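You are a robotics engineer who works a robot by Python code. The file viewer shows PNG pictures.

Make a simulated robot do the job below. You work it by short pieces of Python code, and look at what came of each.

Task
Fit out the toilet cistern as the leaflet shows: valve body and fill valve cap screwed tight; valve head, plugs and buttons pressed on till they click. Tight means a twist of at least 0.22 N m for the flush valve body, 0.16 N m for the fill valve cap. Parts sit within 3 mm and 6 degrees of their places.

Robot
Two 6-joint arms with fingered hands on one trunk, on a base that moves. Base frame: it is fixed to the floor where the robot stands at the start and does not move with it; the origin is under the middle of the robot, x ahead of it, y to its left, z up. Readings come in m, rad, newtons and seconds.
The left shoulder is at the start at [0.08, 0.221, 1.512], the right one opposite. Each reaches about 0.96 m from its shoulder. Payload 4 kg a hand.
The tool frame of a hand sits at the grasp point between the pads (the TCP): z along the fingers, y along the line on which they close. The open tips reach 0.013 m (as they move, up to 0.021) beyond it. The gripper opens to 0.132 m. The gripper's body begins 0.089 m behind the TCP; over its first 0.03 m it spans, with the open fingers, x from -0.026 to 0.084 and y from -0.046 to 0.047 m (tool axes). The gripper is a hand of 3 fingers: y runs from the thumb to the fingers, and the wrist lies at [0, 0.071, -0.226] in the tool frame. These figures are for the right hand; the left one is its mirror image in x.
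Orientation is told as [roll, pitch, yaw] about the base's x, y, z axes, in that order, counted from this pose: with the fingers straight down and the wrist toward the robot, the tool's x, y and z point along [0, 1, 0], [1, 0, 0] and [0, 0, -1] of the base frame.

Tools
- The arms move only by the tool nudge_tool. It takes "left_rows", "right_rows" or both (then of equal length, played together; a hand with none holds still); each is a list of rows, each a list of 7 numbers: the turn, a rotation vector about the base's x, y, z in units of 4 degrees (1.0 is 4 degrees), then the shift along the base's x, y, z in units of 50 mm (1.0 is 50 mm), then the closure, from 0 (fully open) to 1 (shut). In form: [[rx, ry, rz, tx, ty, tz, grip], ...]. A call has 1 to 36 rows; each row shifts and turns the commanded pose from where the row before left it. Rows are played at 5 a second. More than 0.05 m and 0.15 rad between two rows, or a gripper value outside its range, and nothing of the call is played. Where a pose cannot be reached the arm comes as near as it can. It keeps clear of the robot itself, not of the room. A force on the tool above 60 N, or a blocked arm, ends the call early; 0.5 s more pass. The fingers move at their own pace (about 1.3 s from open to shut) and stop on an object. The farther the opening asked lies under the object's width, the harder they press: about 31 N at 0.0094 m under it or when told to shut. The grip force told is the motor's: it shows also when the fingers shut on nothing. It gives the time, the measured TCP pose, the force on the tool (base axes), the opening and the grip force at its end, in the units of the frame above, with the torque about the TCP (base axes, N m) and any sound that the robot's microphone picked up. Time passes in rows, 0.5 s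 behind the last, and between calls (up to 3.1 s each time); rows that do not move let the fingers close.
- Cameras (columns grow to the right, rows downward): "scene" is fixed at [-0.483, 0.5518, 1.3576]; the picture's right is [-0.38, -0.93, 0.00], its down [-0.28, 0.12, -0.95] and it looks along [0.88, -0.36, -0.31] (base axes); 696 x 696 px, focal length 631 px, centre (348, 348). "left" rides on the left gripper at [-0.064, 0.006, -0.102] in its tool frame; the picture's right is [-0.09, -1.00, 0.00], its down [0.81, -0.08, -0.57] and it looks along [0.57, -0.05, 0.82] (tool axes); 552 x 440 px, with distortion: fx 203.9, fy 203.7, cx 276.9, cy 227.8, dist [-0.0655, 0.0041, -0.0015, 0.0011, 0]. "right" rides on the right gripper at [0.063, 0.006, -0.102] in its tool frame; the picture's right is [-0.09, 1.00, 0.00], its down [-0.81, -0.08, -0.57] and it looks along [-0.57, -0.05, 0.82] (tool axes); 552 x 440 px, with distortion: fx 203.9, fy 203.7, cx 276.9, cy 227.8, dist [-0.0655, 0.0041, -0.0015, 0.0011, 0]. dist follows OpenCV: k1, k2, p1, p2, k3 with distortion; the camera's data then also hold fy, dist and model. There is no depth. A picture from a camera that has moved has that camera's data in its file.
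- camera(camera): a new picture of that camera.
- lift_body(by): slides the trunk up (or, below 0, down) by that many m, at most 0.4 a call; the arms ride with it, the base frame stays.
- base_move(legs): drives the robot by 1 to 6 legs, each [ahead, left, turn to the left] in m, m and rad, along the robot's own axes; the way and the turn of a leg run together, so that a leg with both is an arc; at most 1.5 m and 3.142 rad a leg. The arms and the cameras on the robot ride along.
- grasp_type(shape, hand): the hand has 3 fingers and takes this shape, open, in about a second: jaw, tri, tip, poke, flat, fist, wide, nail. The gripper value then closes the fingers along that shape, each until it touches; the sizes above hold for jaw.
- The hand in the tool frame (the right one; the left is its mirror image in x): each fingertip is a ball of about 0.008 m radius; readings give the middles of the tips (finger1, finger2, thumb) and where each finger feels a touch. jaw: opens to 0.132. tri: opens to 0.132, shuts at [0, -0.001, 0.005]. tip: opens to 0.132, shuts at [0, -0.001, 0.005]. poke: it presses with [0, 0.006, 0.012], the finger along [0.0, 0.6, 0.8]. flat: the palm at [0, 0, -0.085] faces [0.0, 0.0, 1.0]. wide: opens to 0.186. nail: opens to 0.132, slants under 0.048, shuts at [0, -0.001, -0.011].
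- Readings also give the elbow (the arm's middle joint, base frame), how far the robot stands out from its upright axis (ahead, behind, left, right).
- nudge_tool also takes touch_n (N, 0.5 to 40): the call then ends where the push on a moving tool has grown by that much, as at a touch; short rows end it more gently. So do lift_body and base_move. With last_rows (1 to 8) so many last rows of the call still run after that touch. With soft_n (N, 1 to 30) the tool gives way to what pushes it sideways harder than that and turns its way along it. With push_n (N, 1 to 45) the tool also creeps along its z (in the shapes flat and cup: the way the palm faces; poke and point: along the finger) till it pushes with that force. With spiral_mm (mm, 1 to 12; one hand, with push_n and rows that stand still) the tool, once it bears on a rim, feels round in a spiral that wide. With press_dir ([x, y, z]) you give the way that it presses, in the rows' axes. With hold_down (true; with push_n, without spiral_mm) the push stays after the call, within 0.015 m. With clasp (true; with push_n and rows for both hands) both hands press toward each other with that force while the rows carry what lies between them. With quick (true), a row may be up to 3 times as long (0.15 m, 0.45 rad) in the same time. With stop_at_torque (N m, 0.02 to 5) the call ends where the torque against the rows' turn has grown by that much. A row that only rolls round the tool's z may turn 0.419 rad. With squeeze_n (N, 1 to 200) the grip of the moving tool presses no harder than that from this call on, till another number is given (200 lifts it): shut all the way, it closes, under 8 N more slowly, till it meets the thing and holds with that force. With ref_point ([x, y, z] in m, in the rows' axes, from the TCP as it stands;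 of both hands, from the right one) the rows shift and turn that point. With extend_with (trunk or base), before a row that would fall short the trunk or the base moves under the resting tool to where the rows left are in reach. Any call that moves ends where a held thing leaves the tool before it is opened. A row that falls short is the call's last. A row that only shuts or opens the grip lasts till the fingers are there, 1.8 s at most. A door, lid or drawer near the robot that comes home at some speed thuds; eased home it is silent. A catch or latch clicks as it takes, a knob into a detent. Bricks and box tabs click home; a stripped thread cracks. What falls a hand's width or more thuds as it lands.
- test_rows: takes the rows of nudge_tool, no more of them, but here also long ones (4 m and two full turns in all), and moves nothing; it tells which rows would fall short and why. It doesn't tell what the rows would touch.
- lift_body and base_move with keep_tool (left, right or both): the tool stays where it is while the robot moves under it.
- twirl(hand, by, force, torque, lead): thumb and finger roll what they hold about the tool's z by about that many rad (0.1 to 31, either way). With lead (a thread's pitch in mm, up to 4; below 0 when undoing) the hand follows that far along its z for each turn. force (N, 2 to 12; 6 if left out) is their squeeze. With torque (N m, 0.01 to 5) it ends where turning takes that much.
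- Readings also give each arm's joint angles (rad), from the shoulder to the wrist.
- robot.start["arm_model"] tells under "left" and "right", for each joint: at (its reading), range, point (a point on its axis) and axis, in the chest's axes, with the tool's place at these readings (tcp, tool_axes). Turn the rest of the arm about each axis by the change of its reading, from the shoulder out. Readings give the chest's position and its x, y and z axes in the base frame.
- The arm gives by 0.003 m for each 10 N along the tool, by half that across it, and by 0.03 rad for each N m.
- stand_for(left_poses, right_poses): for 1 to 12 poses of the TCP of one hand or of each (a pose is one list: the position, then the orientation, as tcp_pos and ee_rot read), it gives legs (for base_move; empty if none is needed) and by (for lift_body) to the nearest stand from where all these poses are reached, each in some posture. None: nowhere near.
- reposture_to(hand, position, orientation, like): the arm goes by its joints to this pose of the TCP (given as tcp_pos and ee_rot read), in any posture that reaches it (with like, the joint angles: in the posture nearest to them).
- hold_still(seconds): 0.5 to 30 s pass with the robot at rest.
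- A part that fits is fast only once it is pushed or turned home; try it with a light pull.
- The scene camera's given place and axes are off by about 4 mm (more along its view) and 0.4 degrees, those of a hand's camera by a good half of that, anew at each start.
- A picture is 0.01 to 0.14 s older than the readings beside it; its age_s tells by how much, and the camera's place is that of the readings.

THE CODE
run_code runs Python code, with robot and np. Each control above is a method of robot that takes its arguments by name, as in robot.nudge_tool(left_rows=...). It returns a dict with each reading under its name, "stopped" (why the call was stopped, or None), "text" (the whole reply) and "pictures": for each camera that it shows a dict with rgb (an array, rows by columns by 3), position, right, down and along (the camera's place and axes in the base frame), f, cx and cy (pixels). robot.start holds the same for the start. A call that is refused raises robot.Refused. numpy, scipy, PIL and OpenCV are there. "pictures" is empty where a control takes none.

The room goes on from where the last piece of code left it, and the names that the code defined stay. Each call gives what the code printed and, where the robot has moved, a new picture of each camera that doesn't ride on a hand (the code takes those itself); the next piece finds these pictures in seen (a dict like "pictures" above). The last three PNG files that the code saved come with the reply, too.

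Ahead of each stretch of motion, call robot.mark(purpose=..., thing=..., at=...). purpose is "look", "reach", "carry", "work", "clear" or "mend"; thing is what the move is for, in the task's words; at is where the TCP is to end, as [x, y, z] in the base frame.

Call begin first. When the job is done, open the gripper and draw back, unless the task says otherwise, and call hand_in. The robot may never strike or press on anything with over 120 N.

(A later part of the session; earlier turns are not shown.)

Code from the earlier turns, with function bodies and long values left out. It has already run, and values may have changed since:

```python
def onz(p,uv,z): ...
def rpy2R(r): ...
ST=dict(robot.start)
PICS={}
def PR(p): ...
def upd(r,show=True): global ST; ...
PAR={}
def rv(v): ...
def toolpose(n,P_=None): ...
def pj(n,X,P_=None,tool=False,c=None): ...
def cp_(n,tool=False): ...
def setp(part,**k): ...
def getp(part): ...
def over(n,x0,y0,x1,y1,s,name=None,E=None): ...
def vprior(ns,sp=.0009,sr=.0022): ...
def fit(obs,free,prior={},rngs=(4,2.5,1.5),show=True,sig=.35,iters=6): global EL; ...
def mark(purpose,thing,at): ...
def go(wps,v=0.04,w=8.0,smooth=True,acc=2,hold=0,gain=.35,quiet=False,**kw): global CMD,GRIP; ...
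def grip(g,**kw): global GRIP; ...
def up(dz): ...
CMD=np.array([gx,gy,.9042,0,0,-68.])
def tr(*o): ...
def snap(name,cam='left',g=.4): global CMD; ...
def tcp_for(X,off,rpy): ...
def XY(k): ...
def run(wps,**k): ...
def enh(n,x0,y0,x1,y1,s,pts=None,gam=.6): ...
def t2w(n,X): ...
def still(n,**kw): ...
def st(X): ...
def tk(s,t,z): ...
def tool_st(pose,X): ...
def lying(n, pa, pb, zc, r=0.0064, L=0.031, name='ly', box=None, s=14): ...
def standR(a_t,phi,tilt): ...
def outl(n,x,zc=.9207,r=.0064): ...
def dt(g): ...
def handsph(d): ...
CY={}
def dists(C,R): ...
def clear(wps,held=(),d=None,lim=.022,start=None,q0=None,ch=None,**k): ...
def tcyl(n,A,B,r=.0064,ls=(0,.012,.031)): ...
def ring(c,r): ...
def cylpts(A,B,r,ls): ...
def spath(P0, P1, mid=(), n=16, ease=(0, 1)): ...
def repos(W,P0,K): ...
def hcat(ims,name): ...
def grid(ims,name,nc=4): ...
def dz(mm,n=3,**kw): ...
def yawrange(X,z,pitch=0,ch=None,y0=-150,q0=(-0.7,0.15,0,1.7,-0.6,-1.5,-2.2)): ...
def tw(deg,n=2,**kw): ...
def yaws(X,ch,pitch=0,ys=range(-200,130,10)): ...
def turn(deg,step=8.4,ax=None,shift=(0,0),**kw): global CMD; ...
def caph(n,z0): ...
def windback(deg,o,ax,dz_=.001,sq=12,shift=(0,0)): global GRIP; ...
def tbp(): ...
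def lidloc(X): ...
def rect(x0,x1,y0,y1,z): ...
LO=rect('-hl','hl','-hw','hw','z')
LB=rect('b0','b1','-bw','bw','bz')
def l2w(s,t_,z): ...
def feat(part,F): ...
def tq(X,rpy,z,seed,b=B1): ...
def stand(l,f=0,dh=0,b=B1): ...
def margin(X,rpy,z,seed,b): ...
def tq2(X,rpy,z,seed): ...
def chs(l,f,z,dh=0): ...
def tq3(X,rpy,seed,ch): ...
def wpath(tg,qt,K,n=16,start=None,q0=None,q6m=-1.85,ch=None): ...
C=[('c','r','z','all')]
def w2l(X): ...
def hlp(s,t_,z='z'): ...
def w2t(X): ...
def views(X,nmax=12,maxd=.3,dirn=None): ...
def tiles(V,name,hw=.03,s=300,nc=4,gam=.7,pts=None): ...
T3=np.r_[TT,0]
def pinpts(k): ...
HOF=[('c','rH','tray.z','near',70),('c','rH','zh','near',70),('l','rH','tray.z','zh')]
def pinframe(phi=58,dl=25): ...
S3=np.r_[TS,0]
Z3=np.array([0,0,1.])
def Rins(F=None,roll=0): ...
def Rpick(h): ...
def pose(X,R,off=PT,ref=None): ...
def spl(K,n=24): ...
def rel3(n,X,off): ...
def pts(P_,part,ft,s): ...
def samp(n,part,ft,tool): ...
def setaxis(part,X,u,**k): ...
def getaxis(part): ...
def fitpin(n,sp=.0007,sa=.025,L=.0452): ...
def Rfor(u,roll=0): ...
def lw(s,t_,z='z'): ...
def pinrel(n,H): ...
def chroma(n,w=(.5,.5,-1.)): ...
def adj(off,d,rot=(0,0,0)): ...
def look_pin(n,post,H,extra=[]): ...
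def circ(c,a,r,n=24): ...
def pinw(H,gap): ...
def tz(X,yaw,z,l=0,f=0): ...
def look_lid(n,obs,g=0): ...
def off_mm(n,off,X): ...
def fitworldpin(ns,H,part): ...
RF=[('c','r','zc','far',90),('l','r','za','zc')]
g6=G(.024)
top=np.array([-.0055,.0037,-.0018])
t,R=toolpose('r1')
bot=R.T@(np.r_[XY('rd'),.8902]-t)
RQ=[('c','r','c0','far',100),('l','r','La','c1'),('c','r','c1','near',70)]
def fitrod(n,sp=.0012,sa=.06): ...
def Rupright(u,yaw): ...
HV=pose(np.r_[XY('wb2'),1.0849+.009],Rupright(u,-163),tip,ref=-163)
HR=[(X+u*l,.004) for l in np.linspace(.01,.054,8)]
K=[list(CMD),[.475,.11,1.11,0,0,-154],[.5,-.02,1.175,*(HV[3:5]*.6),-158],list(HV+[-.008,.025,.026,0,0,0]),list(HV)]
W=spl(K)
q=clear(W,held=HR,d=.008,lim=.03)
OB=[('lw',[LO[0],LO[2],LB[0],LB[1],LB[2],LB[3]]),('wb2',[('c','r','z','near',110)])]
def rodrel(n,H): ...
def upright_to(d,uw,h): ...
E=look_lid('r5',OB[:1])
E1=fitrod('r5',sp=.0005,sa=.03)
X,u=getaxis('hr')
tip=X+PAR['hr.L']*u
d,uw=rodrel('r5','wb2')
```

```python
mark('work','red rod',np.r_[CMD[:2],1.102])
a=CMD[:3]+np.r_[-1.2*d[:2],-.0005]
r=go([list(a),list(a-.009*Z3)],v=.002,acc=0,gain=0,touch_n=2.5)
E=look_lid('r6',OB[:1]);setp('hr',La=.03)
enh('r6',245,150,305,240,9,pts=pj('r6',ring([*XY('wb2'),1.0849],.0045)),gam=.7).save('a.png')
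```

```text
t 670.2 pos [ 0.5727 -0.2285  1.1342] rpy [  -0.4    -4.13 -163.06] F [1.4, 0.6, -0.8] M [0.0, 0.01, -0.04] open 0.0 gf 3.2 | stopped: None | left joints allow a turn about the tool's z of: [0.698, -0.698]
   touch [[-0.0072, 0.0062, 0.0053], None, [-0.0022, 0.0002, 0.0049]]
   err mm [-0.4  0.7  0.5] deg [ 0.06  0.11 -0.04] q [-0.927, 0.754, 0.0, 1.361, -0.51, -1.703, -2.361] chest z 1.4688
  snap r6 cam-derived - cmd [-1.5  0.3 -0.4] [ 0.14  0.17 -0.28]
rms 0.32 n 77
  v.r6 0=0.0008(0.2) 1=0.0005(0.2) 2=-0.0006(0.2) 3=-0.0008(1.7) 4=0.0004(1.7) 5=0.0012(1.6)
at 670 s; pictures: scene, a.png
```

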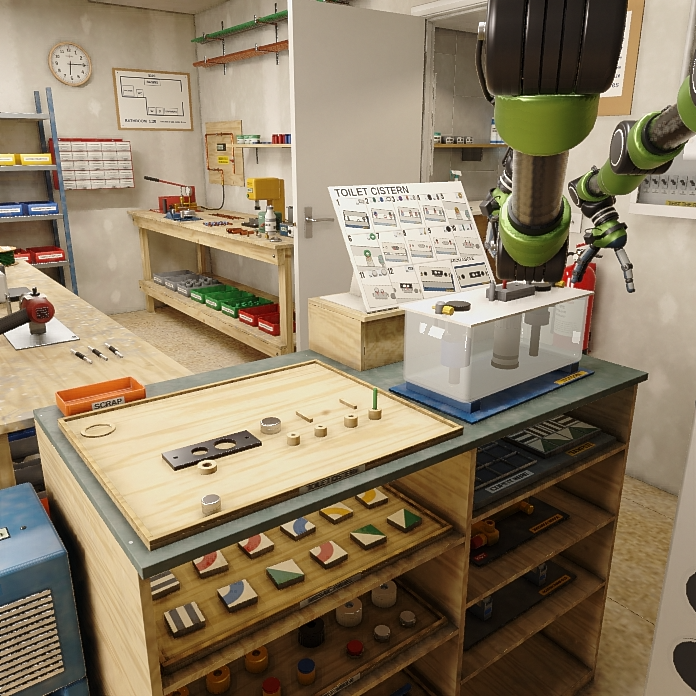

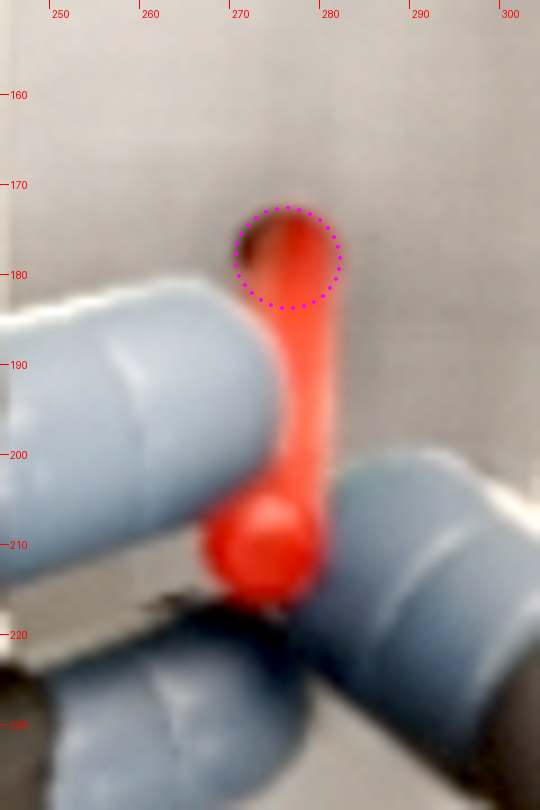

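```python
pp=np.array([-.0051,.0030,.0045])
d=off_mm('r6',pp,np.r_[XY('wb2'),1.0849])
a=CMD[:3]+np.r_[-d[:2],-.008]
r=go([list(a),list(a-.026*Z3)],v=.003,acc=0,gain=0,touch_n=2.5)
E=look_lid('r7',OB[:1]);d=off_mm('r7',pp,np.r_[XY('wb2'),1.0849])
enh('r7',235,160,315,250,9,gam=.7).save('a.png')
```

```text
offset (right, ahead, up) mm [ 0.7  2.2 43.7]
t 673.5 pos [ 0.5698 -0.2284  1.1018] rpy [  -0.4    -4.13 -163.06] F [0.6, 0.2, 0.1] M [-0.01, -0.02, 0.02] open 0.0 gf 4.1 | stopped: stopped in row 12 (left hand): the force on the tool changed by as much as was asked; the commanded pose now lies on the row's line, as far along as the tool got | left joints allow a turn about the tool's z of: [0.698, -0.698] stopped in row 12 (left hand): the force on the tool changed by as much as was asked; the commanded pose now lies on the row's line, as far along as the tool got
   touch [[-0.0063, 0.0058, 0.0048], None, [-0.0017, 0.0, 0.005]]
  snap r7 cam-derived - cmd [-1.3  0.7  0.3] [ 0.14  0.16 -0.14]
rms 0.38 n 84
  v.r7 0=0.0006(0.1) 1=-0.0003(0.1) 2=-0.0004(0.2) 3=-0.0005(1.5) 4=0.0009(1.5) 5=0.0015(1.4)
offset (right, ahead, up) mm [ 0.5 -0.3 12.5]
at 673 s; pictures: scene, a.png
```

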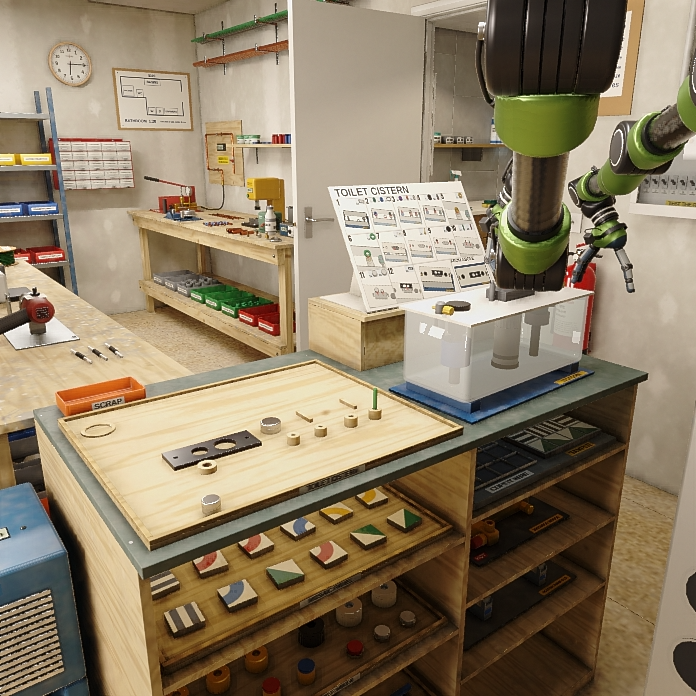

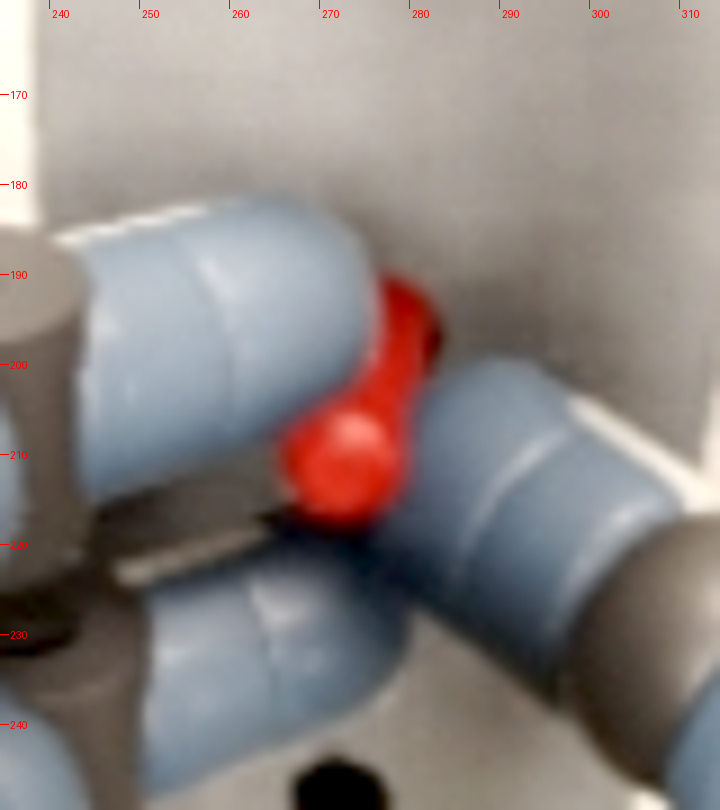

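```python
CY['redI']=[*XY('wb2'),.004,1.085,1.104]
mark('clear','red rod',np.r_[CMD[:2],1.135])
grip(g6)
PR_=np.array([-.0056,.003,.0042])
PK=np.array(tcp_for([*XY('gd'),.9408],PR_,[0,0,-155]));PRE=PK+[0,0,.028,0,0,0]
S0=CMD.copy()
K=[list(S0),list(S0+[0,0,.032,0,1,0]),[.52,-.08,1.15,0,-1,-160],[.485,.06,1.11,0,0,-157],[PRE[0],PRE[1]-.003,1.02,0,0,-155],list(PRE)]
W=spl(K);q=clear(W+[list(PK)],lim=.03);print(q)
mark('reach','green rod',PK)
run(W)
snap('r8');snap('r8s',cam='scene')
E,res=fit([('r8','gd',RF+HOF),('r8','rd',HOF[:2])],[],vprior(['r8'],.0015,.002),rngs=(3,2,1.5))
hcat([enh('r8s',470,265,550,315,10,gam=1),over('r8',230,120,330,240,5)],'a.png')
d=off_mm('r8',PR_,np.r_[XY('gd'),.9408])
```

```text
t 674.6 pos [ 0.5694 -0.2285  1.1018] rpy [  -0.4    -4.13 -163.18] F [-0.3, -0.4, 0.0] M [0.0, -0.02, 0.0] open 0.0254 gf 0.0 | stopped: None | left joints allow a turn about the tool's z of: [0.698, -0.698]
   tips [[-0.0117, 0.0212, 0.0044], [0.0117, 0.0195, 0.0057], [0.0003, -0.0223, 0.0042]]
  clear: {'block': (2, 0.0), 'grod': (6, 0.98), 'redI': (6, 0.02), 'pegL': (22, 0.02), 'tank': (22, 0.0), 'grodH': (25, 1.0)} ik err 0.0 q4min 1.32 q6 -1.86 q7 -2.71 -2.32 rows 16
[-0.3965  0.0009  0.      1.9036 -0.3646 -1.3067 -2.5852]
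t 678.4 pos [0.4812 0.1017 0.9731] rpy [   0.17   -0.11 -155.1 ] F [-0.4, -0.5, -0.8] M [-0.01, -0.04, -0.02] open 0.0259 gf 0.0 | stopped: None | left joints allow a turn about the tool's z of: [0.349, -1.047]
   err mm [-0.6  0.6  0.1] deg [-0.2   0.03 -0.1 ] q [-0.403, 0.014, 0.0, 1.983, -0.36, -1.393, -2.615] chest z 1.4681
  snap r8 cam-derived - cmd [-0.8  0.1 -0.8] [-0.06  0.07 -0.25]
rms 0.43 n 127
  v.r8 0=-0.0003(0.1) 1=-0.0003(0.2) 2=0.0010(0.6) 3=-0.0004(1.9) 4=-0.0000(1.8) 5=0.0015(1.7)
offset (right, ahead, up) mm [ 0.  -0.8 28.5]
at 678 s; pictures: scene, a.png
```

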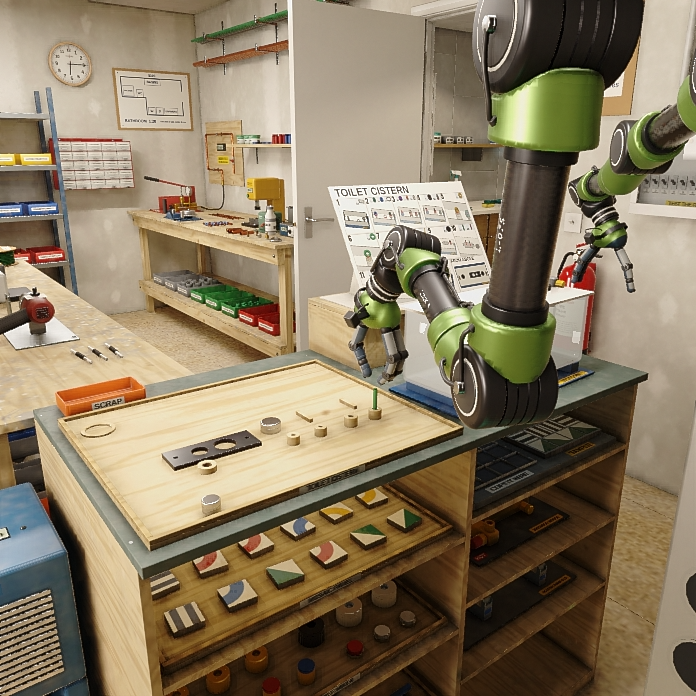

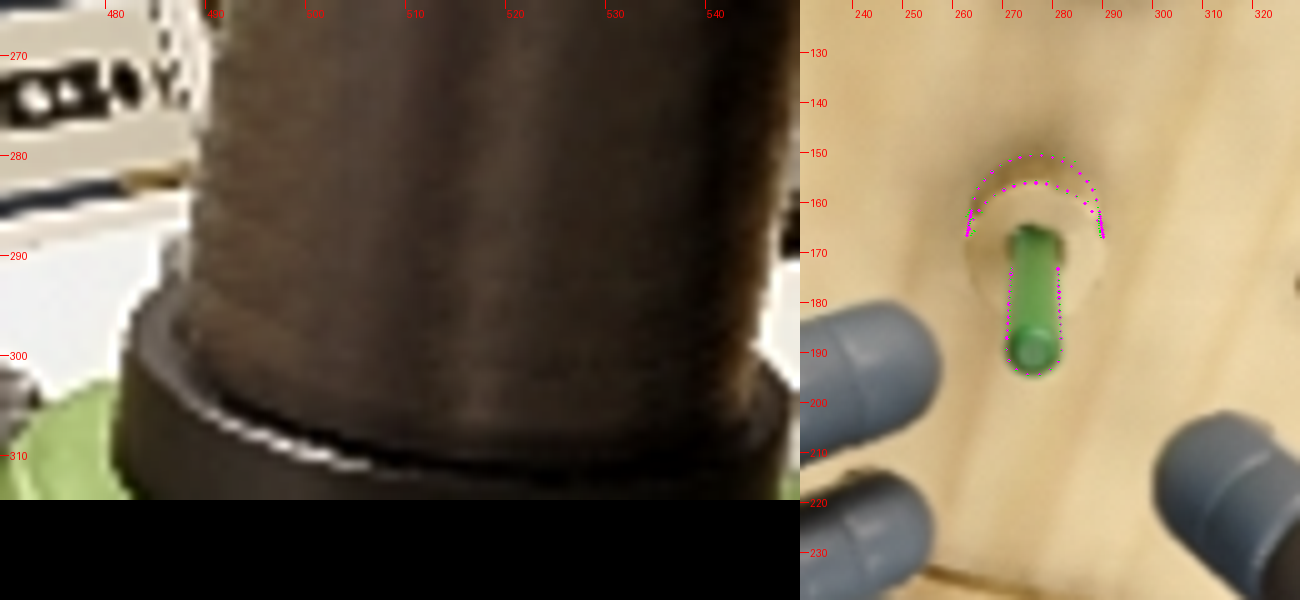

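```python
go([rel3('r8',np.r_[XY('gd'),.9404],PR_)],v=.012,gain=0)
snap('r9',g=0)
E,res=fit([('r9','gd',RF+HOF),('r9','rd',HOF[:2])],[],vprior(['r9'],.0015,.002),rngs=(3,2,1.5))
t,R=toolpose('r9');o_=R.T@(np.r_[XY('gd'),.9404]-t);print('rod in tool',o_.round(4))
if abs(o_[0]+.0058)<.0011 and abs(o_[1]-.003)<.002:
    grip(1,squeeze_n=7)
    mark('carry','green rod',lw(.052,0,1.101))
    go([up(.05)],v=.015,hold=2)
    snap('r10');print(ST['left_fingertips'])
    top=R.T@(np.r_[XY('gd'),.9475]-t);top[:2]=[-.0055,.0037];bot=R.T@(np.r_[XY('gd'),.8902]-t)
    setaxis('hr',top,bot-top)
    E=fitrod('r10')
    hcat([over('r10',245,150,305,240,9),enh('r10',245,150,305,240,9,gam=.7)],'a.png')
```

```text
t 679.8 pos [0.4821 0.1029 0.9457] rpy [   0.17   -0.11 -155.21] F [0.2, -0.3, 0.7] M [0.0, 0.02, -0.01] open 0.0259 gf 0.1 | stopped: None | left joints allow a turn about the tool's z of: [0.349, -1.222]
   err mm [-0.2  1.5  1.9] deg [-0.2   0.03 -0.21] q [-0.4, -0.005, 0.0, 1.916, -0.365, -1.312, -2.587] chest z 1.4681
  snap r9 cam-derived - cmd [ 0.3  0.7 -0.1] [-0.07  0.13 -0.22]
rms 0.39 n 139
  v.r9 0=-0.0003(0.1) 1=0.0004(0.1) 2=0.0013(0.4) 3=-0.0003(1.9) 4=0.0002(1.8) 5=0.0008(1.5)
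rod in tool [-0.0048  0.0038  0.0047]
t 681.5 pos [0.4821 0.1028 0.9456] rpy [   0.17   -0.11 -155.1 ] F [-0.4, -0.3, 0.0] M [-0.02, 0.01, -0.01] open 0.0002 gf 4.0 | stopped: None | left joints allow a turn about the tool's z of: [0.349, -1.222]
   touch [[-0.0066, 0.0068, 0.0052], None, [0.0017, 0.001, 0.0045]]
   tips [[-0.0121, 0.0108, 0.006], [0.012, 0.0037, 0.0035], [0.0, -0.0047, 0.003]]
t 683.3 pos [0.482  0.1028 0.9961] rpy [   0.17   -0.11 -155.1 ] F [0.4, 0.3, -0.3] M [0.04, 0.0, 0.0] open 0.0002 gf 3.2 | stopped: None | left joints allow a turn about the tool's z of: [0.349, -1.047]
   touch [[-0.0044, 0.0073, 0.0055], None, [0.0018, 0.0012, 0.004]]
   err mm [-0.3  1.4  2.3] deg [-0.2   0.03 -0.1 ] q [-0.398, 0.035, 0.0, 2.025, -0.354, -1.45, -2.641] chest z 1.4681
  snap r10 cam-derived - cmd [0.  0.8 1.8] [-0.19  0.02 -0.16]
[[-0.0121, 0.0108, 0.006], [0.012, 0.0037, 0.0035], [-0.0002, -0.0063, 0.003]]
rms 0.41 n 19
  hr r=0.0036(0.1) x=-0.0047(0.6) y=0.0046(0.3) dz=-0.0024(0.4) tx=0.0484(7.8) ty=0.0586(12.9)
top [-0.0047  0.0046 -0.0024] tip [-0.0014  0.0018  0.0547] lean deg [ 3.4 -2.8]
at 683 s; pictures: scene, a.png
```

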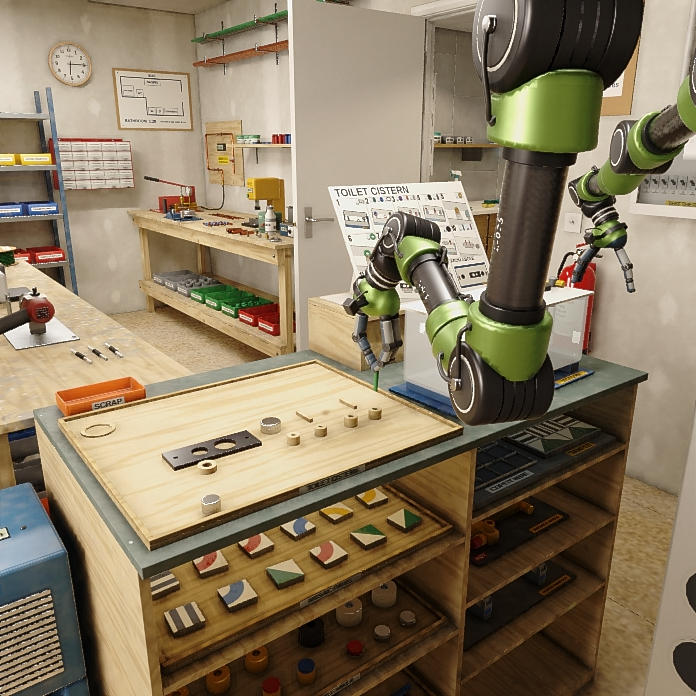

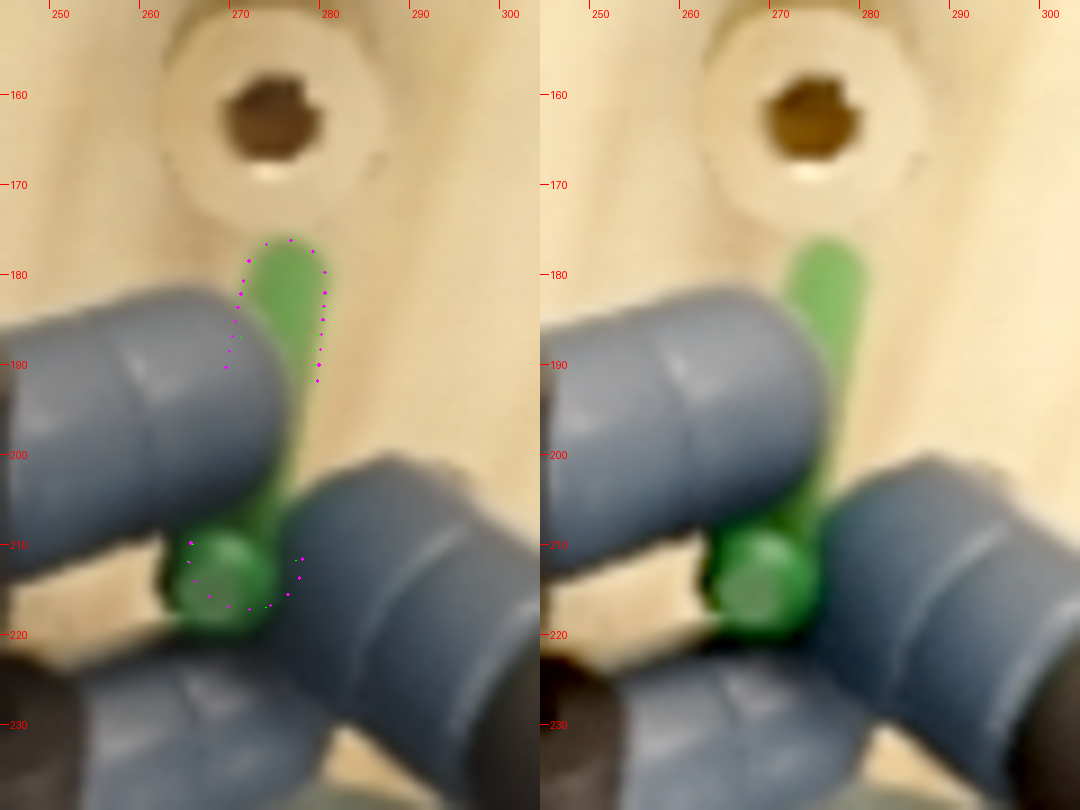

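```python
r=upd(robot.hold_still(seconds=1.0));print(ST['left_fingertips'])
snap('r11',g=0)
X0=onz(cp_('r11',True),(268.7,214.3),-.0012);print(X0)
hcat([enh('r10',250,165,295,235,12,gam=.7),enh('r11',250,165,295,235,12,gam=.7)],'a.png')
```

```text
t 684.3 pos [0.482  0.1027 0.996 ] rpy [   0.17   -0.11 -155.1 ] F [0.3, -0.1, -0.8] M [-0.01, 0.01, -0.01] open 0.0002 gf 2.7 | stopped: None | 
   touch [[-0.005, 0.0071, 0.0046], None, [0.002, 0.0009, 0.004]]
[[-0.0121, 0.0108, 0.006], [0.012, 0.0037, 0.0035], [-0.0003, -0.0053, 0.0027]]
  snap r11 cam-derived - cmd [-0.   0.5  1.1] [-0.19  0.02 -0.16]
[-0.0027  0.0062 -0.0012]
at 684 s; pictures: scene, a.png
```

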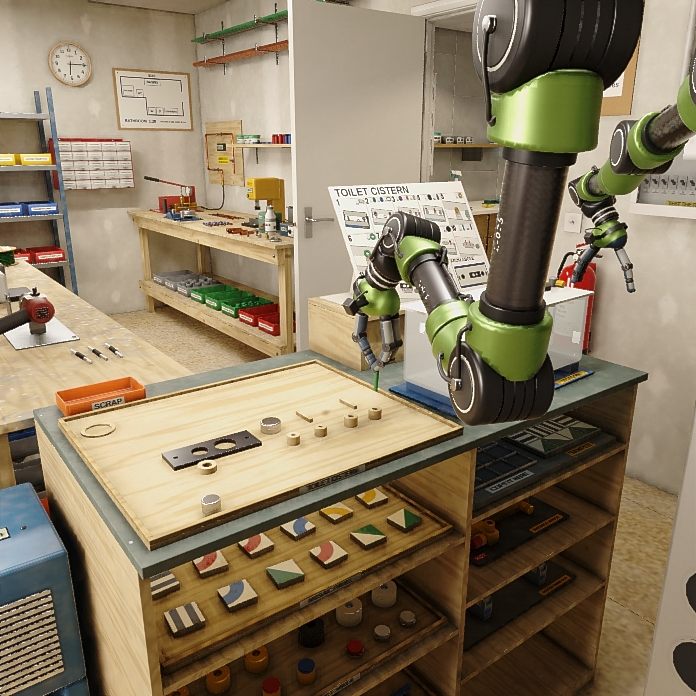

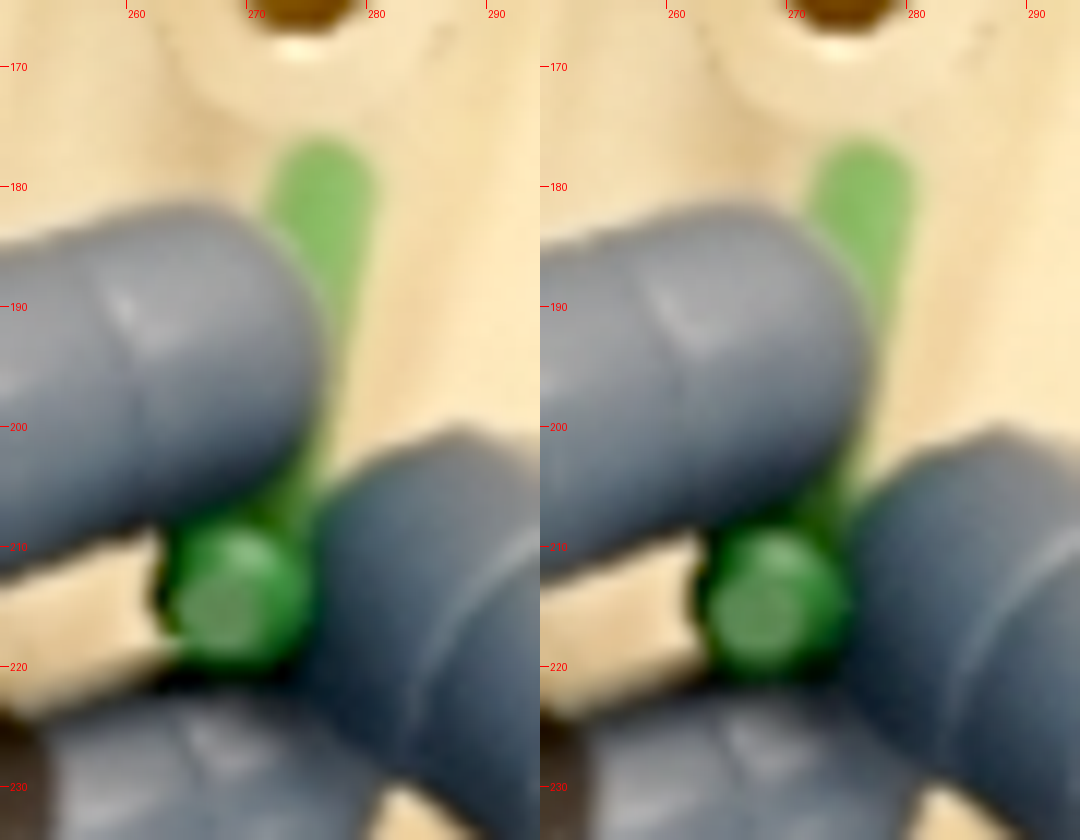

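```python
bot=onz(cp_('r11',True),(276.3,180.0),.054);setaxis('hr',X0-[0,0,.0012],bot-X0)
E1=fitrod('r11',sp=.0005,sa=.02);X,u=getaxis('hr');tip=X+PAR['hr.L']*u
setp('gH',x=PAR['gd.x'],y=PAR['gd.y'],r=.005,z=.9072)
E,res=fit([('r11','gd',HOF[:2]),('r11','rd',HOF[:2]),('r11','gH',C)],['gH.r'],vprior(['r11'],.001,.002),rngs=(3,2,1.5))
d=off_mm('r11',tip,np.r_[XY('gd'),.9072])
over('r11',245,140,305,240,9,'a.png',E=E+E1)
```

```text
rms 0.4 n 23
  hr r=0.0037(0.1) x=-0.0028(0.3) y=0.0066(0.2) dz=-0.0023(0.4) tx=0.0865(6.2) ty=0.0275(8.9)
top [-0.0028  0.0066 -0.0023] tip [-0.0012  0.0016  0.0547] lean deg [ 1.6 -5. ]
rms 0.34 n 77
  gH r=0.0046(0.2)
  v.r11 0=-0.0003(0.2) 1=0.0005(0.2) 2=0.0002(0.6) 3=0.0000(1.9) 4=0.0001(1.9) 5=0.0003(1.8)
offset (right, ahead, up) mm [ 3.1  2.4 33.4]
at 684 s; pictures: a.png
```

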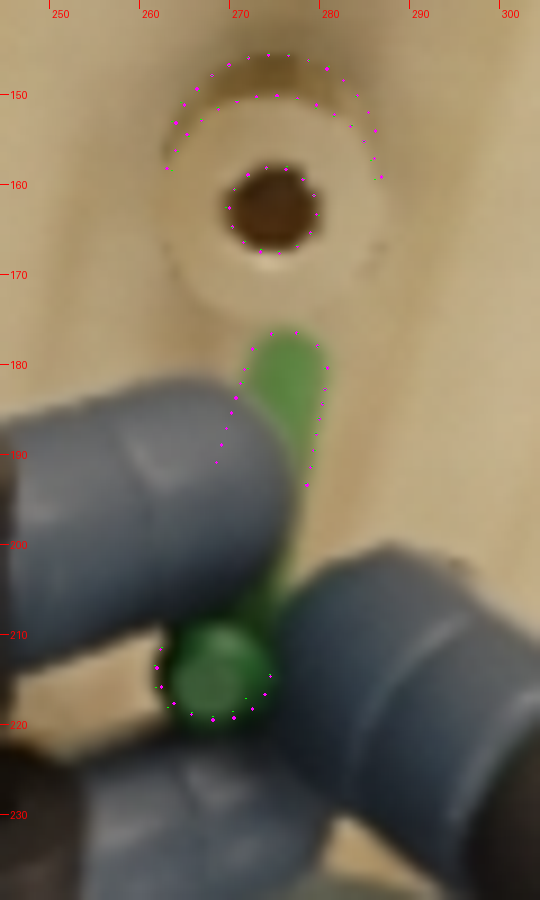

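```python
mark('mend','green rod',np.r_[XY('gd'),.946])
t,R=toolpose('r11');uw=R@u
go([adj(tip,np.r_[-d[:2],.004-d[2]],.6*np.degrees(np.cross(uw,-Z3)))],v=.015,w=2,acc=1,gain=0)
snap('r12',g=0)
E,res=fit([('r12','gd',HOF[:2]),('r12','rd',HOF[:2])],[],vprior(['r12'],.001,.002),rngs=(3,2,1.5))
E1=fitrod('r12',sp=.0005,sa=.02);X,u=getaxis('hr');tip=X+PAR['hr.L']*u
d=off_mm('r12',tip,np.r_[XY('gd'),.9072])
over('r12',245,140,305,240,9,'a.png',E=E+E1)
```

```text
t 685.9 pos [0.4825 0.1042 0.9654] rpy [  -1.15   -3.15 -155.1 ] F [1.0, -0.7, 0.0] M [0.02, -0.02, -0.01] open 0.0002 gf 2.8 | stopped: None | left joints allow a turn about the tool's z of: [0.349, -1.047]
   touch [[-0.0045, 0.0071, 0.0051], None, [0.0024, 0.0016, 0.0043]]
   err mm [0.6 0.  0.5] deg [-0.02  0.27 -0.13] q [-0.387, 0.04, 0.0, 1.934, -0.34, -1.421, -2.635] chest z 1.4681
  snap r12 cam-derived - cmd [-1.  -0.3  0.2] [-0.07  0.15 -0.19]
rms 0.52 n 66
  v.r12 0=0.0002(0.2) 1=0.0003(0.2) 2=0.0000(0.6) 3=0.0001(2.0) 4=-0.0002(2.0) 5=-0.0000(1.9)
rms 0.59 n 22
  hr r=0.0037(0.1) x=-0.0029(0.3) y=0.0068(0.3) dz=-0.0023(0.4) tx=0.0926(7.6) ty=0.0178(17.3)
top [-0.0029  0.0068 -0.0023] tip [-0.0018  0.0015  0.0548] lean deg [ 1.  -5.3]
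offset (right, ahead, up) mm [-0.3 -0.4  3.3]
at 686 s; pictures: scene, a.png
```

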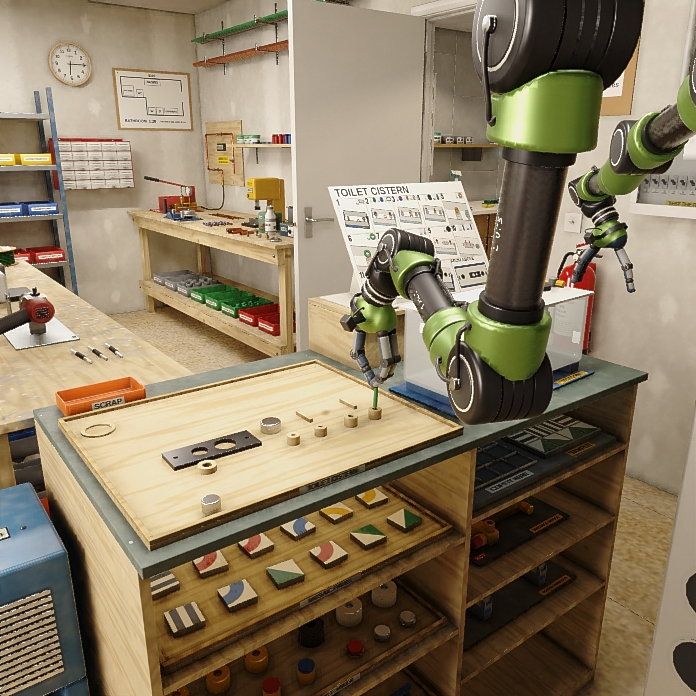

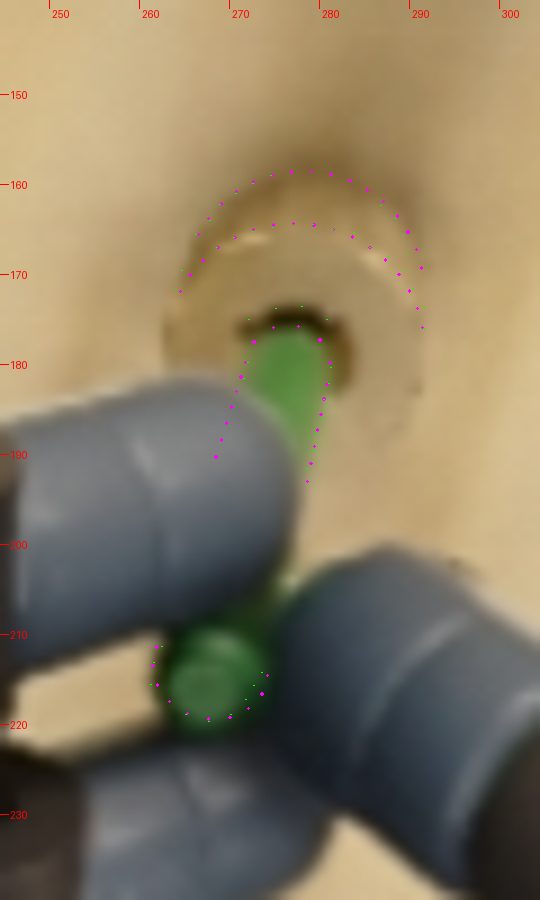

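```python
pp=X+.007*u
t,R=toolpose('r12');dp=t+R@pp-np.r_[XY('gd'),0]
a=CMD.copy();a[:3]+=np.r_[-d[:2],-.007]
b=np.array(adj(pp,np.r_[-dp[:2],-.0193]));b=np.array(tcp_for(b[:3]+PR(b)@pp,pp,[0,0,-155]))
go([list(a),list(b)],v=.004,w=1.5,acc=0,gain=0,touch_n=3)
grip(g6)
snap('r13',g=0)
E,res=fit([('r13','gd',HOF),('r13','rd',HOF[:2])],[],vprior(['r13'],.001,.002),rngs=(3,2,1.5))
setaxis('wr',np.r_[XY('gd'),.8902],[0,0,1.],r=.0038,za=.022,zc=.056)
g=getp('wr')
E1,res=fit([('r13','wr',RF)],[],{'wr.x':(g['x'],.0008),'wr.y':(g['y'],.0008),'wr.tx':(0,.06),'wr.ty':(0,.06)},rngs=(8,5,3,1.5))
Xw,uw=getaxis('wr');P=Xw+.0503*uw;t,R=toolpose('r13');print('rod in tool',(R.T@(P-t)).round(4))
over('r13',230,130,330,250,7,'a.png',E=E+E1)
```

```text
t 687.4 pos [0.4836 0.1054 0.9461] rpy [   0.     -0.11 -155.27] F [0.5, -0.4, 0.4] M [0.02, 0.0, 0.0] open 0.0002 gf 2.7 | stopped: None | left joints allow a turn about the tool's z of: [0.349, -1.222]
   err mm [-0.3  0.5  0.1] deg [-0.05  0.1  -0.27] q [-0.391, 0.0, 0.0, 1.916, -0.36, -1.314, -2.597] chest z 1.4681
t 688.4 pos [0.4835 0.1055 0.946 ] rpy [   0.11    0.   -155.27] F [0.6, -0.2, 0.0] M [-0.02, -0.02, -0.01] open 0.0253 gf 0.2 | stopped: None | left joints allow a turn about the tool's z of: [0.349, -1.222]
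   tips [[-0.0123, 0.0215, 0.0051], [0.0112, 0.0212, 0.0061], [0.0001, -0.0219, 0.0043]]
  snap r13 cam-derived - cmd [-0.3  0.6  0.2] [-0.06  0.06 -0.23]
rms 0.53 n 97
  v.r13 0=-0.0008(0.1) 1=-0.0001(0.1) 2=0.0009(0.5) 3=-0.0000(2.0) 4=0.0002(2.0) 5=0.0001(1.7)
rms 0.18 n 23
  wr x=0.4769(0.5) y=0.1049(0.7) tx=0.0068(14.1) ty=0.0067(10.8)
rod in tool [-0.0019  0.0053  0.0064]
at 689 s; pictures: scene, a.png
```

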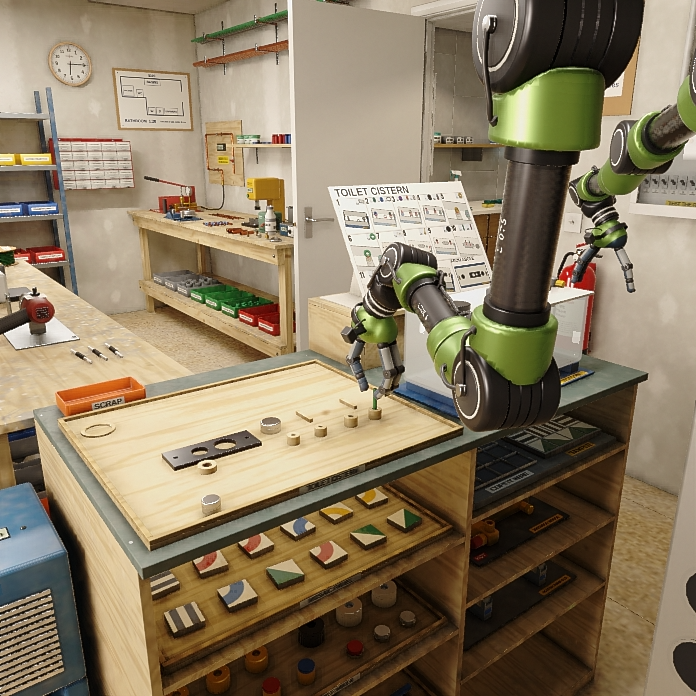

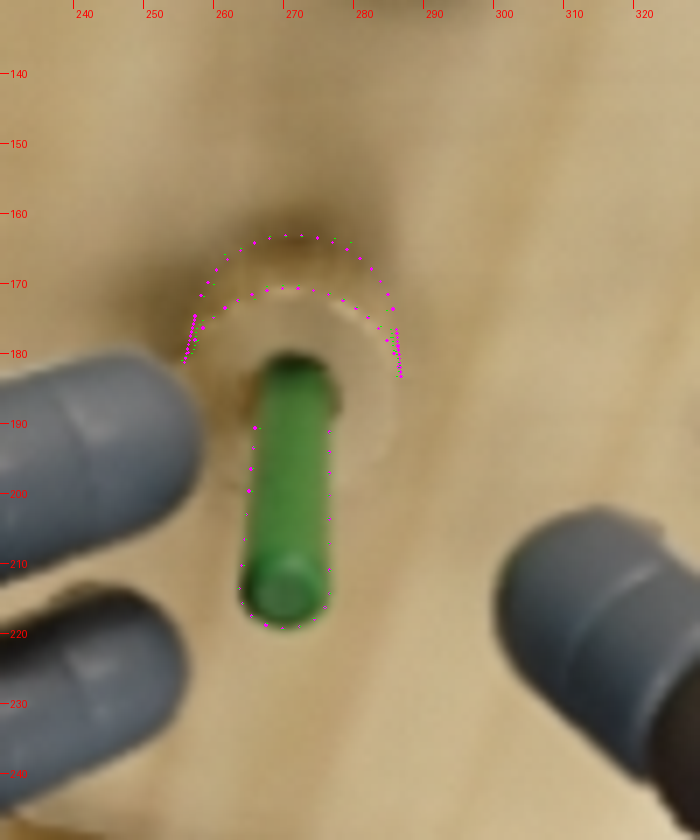

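```python
PR_=np.array([-.0062,.0006,.0044])
go([rel3('r13',P,PR_)],v=.005,acc=0,hold=1,gain=0)
snap('r14',g=0)
E,res=fit([('r14','gd',HOF),('r14','wr',RF),('r14','rd',HOF[:2])],[],vprior(['r14'],.001,.002),rngs=(3,2,1.5))
t,R=toolpose('r14');o_=R.T@(P-t);print('rod in tool',o_.round(4))
hcat([over('r14',230,130,330,250,6),enh('r1',230,130,330,250,6,gam=1)],'a.png')
```

```text
t 689.4 pos [0.481  0.1008 0.9455] rpy [   0.      0.   -155.27] F [-0.4, -0.5, -0.1] M [-0.01, 0.03, 0.02] open 0.0253 gf 0.0 | stopped: None | left joints allow a turn about the tool's z of: [0.349, -1.222]
   err mm [-0.4  1.8  1.6] deg [ 0.    0.   -0.27] q [-0.408, -0.009, 0.0, 1.92, -0.37, -1.314, -2.58] chest z 1.4681
  snap r14 cam-derived - cmd [-2.  -1.  -0.4] [-0.12  0.06 -0.2 ]
rms 0.45 n 129
  v.r14 0=-0.0003(0.1) 1=0.0009(0.1) 2=0.0008(0.4) 3=0.0006(1.9) 4=-0.0004(1.8) 5=-0.0008(1.6)
rod in tool [-0.0059  0.0002  0.004 ]
at 689 s; pictures: scene, a.png
```

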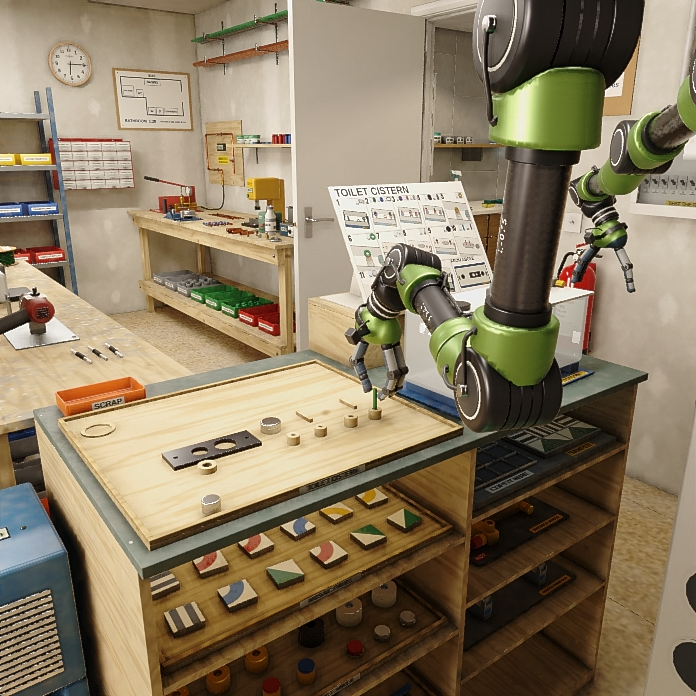

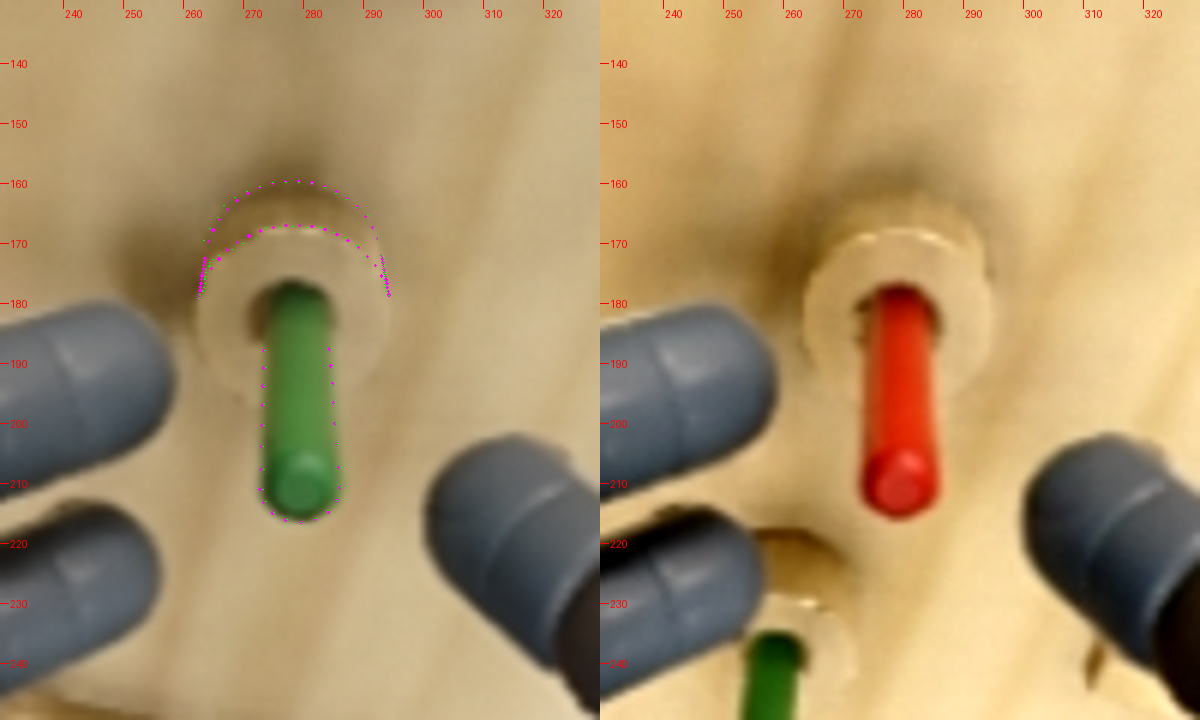

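```python
grip(1,squeeze_n=7)
snap('r15',g=0)
tc=ST.get('left_touch');ok=tc and tc[0] and tc[2] and tc[0][0]<-.0062 and tc[2][0]<-.0008
ims=[enh('r15',245,150,305,240,8,gam=.7)]
if ok:
    mark('carry','green rod',lw(.052,0,1.101))
    go([up(.05)],v=.015,hold=1)
    snap('r16');print(ST['left_fingertips'])
    top=np.array([-.0057,.0040,o_[2]-.007]);bot=np.array([-.0042,-.0008,.054])
    setaxis('hr',top,bot-top)
    E=fitrod('r16');ims+=[over('r16',245,150,305,240,8)]
hcat(ims,'a.png')
```

```text
t 691.1 pos [0.481  0.1007 0.9455] rpy [   0.      0.   -155.27] F [0.2, -0.2, -0.6] M [0.04, 0.02, 0.0] open 0.0003 gf 7.2 | stopped: None | left joints allow a turn about the tool's z of: [0.349, -1.222]
   touch [[-0.0077, 0.0051, 0.0055], None, [-0.0019, -0.0021, 0.003]]
   tips [[-0.0118, 0.0085, 0.0043], [0.0118, 0.0019, 0.0037], [0.0008, -0.0077, 0.0022]]
  snap r15 cam-derived - cmd [-2.  -1.1 -0.4] [-0.16  0.08 -0.2 ]
t 692.8 pos [0.481  0.0999 0.9955] rpy [   0.11    0.   -155.27] F [-0.4, 0.0, -0.5] M [0.0, -0.01, 0.02] open 0.0003 gf 6.8 | stopped: None | left joints allow a turn about the tool's z of: [0.349, -1.047]
   touch [[-0.0077, 0.0046, 0.0049], None, [-0.0023, -0.002, 0.0036]]
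   err mm [-0.4  0.9  1.6] deg [-0.1  -0.05 -0.27] q [-0.407, 0.031, 0.0, 2.026, -0.36, -1.45, -2.634] chest z 1.4681
  snap r16 cam-derived - cmd [-0.7 -0.4 -0.3] [-0.13 -0.03 -0.35]
[[-0.0118, 0.0085, 0.0043], [0.0118, 0.0019, 0.0037], [0.0008, -0.0077, 0.0022]]
rms 0.29 n 27
  hr r=0.0037(0.1) x=-0.0061(0.4) y=0.0024(0.2) dz=-0.0030(0.4) tx=0.0735(5.6) ty=0.0311(10.5)
top [-0.0061  0.0024 -0.003 ] tip [-0.0043 -0.0018  0.0541] lean deg [ 1.8 -4.2]
at 693 s; pictures: scene, a.png
```

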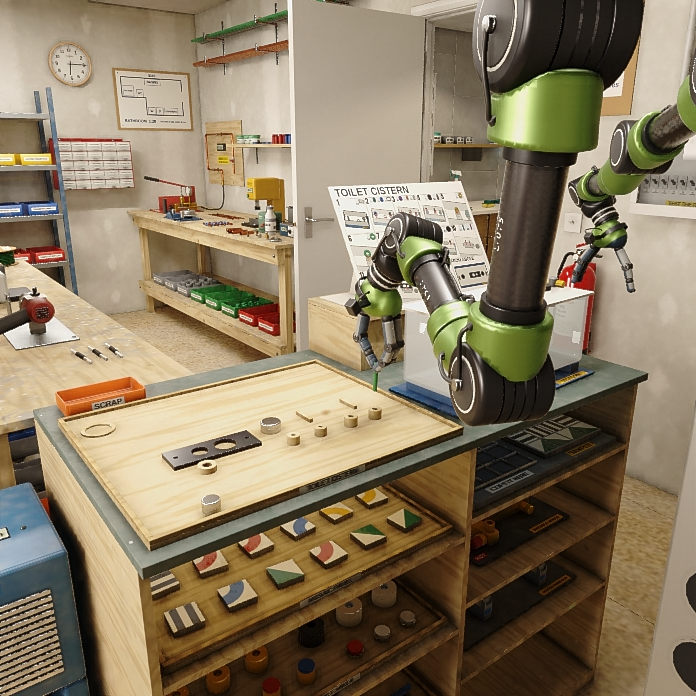

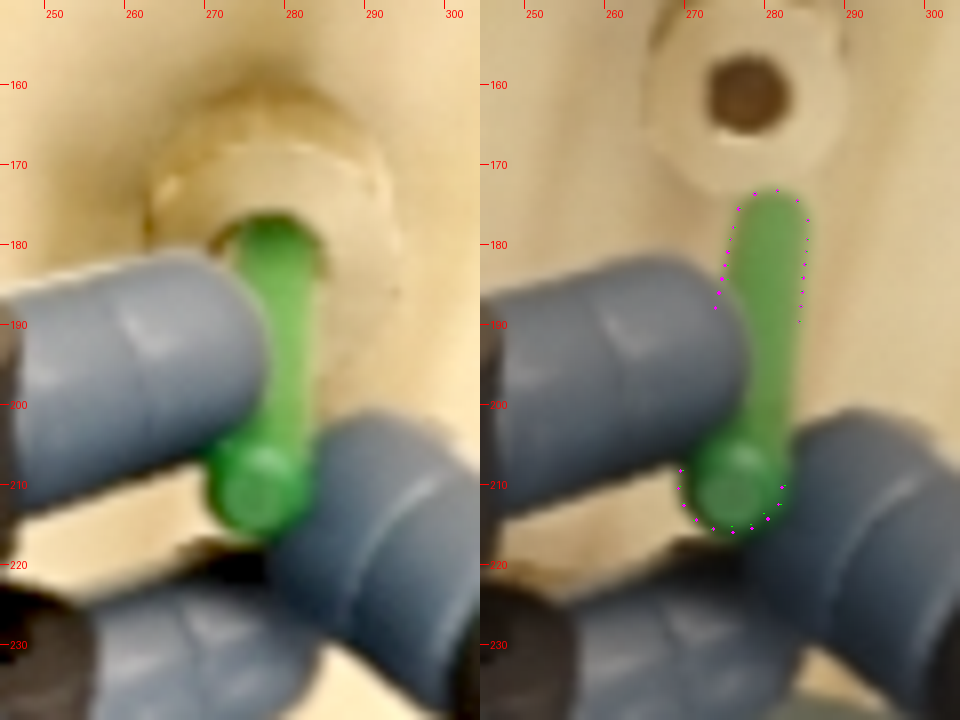

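```python
CY.pop('grod',None)
X,u=getaxis('hr');tip=X+PAR['hr.L']*u
HV=pose(np.r_[XY('wb1'),1.0849+.008],Rupright(u,-163),tip,ref=-163);print(HV)
HR=[(X+u*l,.004) for l in np.linspace(.01,.054,8)]
K=[list(CMD),[.483,.08,1.12,0,0,-156],[.505,-.04,1.18,*(HV[3:5]*.6),-160],list(HV+[-.012,.03,.034,0,0,0]),list(HV)]
W=spl(K);q=clear(W,held=HR,d=.008,lim=.03);print(q)
run(W)
OB1=[('lw',[LO[0],LO[2],LB[0],LB[1],LB[2],LB[3]]),('wb1',[('c','r','z','near',90)])]
E=look_lid('r17',OB1)
E1=fitrod('r17',sp=.0007,sa=.04);X,u=getaxis('hr');tip=X+PAR['hr.L']*u
d,uw=rodrel('r17','wb1')
hcat([over('r17',225,100,335,240,6,E=E+E1),enh('r17',245,150,305,240,9,gam=.7)],'a.png')
```

```text
[   0.5834   -0.2715    1.1469   -1.7848   -4.2104 -162.9344]
  clear: {'block': (7, 1.0), 'redI': (20, 0.84), 'pegL': (23, 0.74), 'tank': (27, 1.0)} ik err 0.0 q4min 1.13 q6 -1.97 q7 -2.75 -2.3 rows 16
[-0.9718  0.891   0.      1.1313 -0.5322 -1.6606 -2.2957]
t 696.6 pos [ 0.5825 -0.2706  1.1469] rpy [  -1.89   -4.35 -162.95] F [0.3, -0.4, 0.1] M [-0.01, 0.01, 0.0] open 0.0002 gf 6.6 | stopped: None | left joints allow a turn about the tool's z of: [0.698, -1.047]
   touch [[-0.0078, 0.0036, 0.0044], None, [-0.0019, -0.0015, 0.0037]]
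   err mm [-0.9  0.9  0. ] deg [ 0.06  0.17 -0.02] q [-0.976, 0.883, 0.0, 1.155, -0.536, -1.676, -2.3] chest z 1.4679
  snap r17 cam-derived - cmd [-1.   0.1 -0.1] [ 0.12  0.16 -0.01]
rms 0.25 n 100
  v.r17 0=0.0001(0.2) 1=0.0000(0.2) 2=-0.0001(0.3) 3=-0.0004(1.9) 4=0.0005(1.6) 5=0.0022(1.5)
rms 0.46 n 28
  hr r=0.0037(0.1) x=-0.0062(0.4) y=0.0021(0.2) dz=-0.0030(0.4) tx=0.0602(6.3) ty=-0.0025(12.7)
top [-0.0062  0.0021 -0.003 ] tip [-0.0063 -0.0013  0.0542] lean deg [-0.1 -3.4]
offset (right, ahead, up) mm [-2.4 -1.   7.9]
rod points (right, ahead) deg [-2.1 -0.9]
at 697 s; pictures: scene, a.png
```

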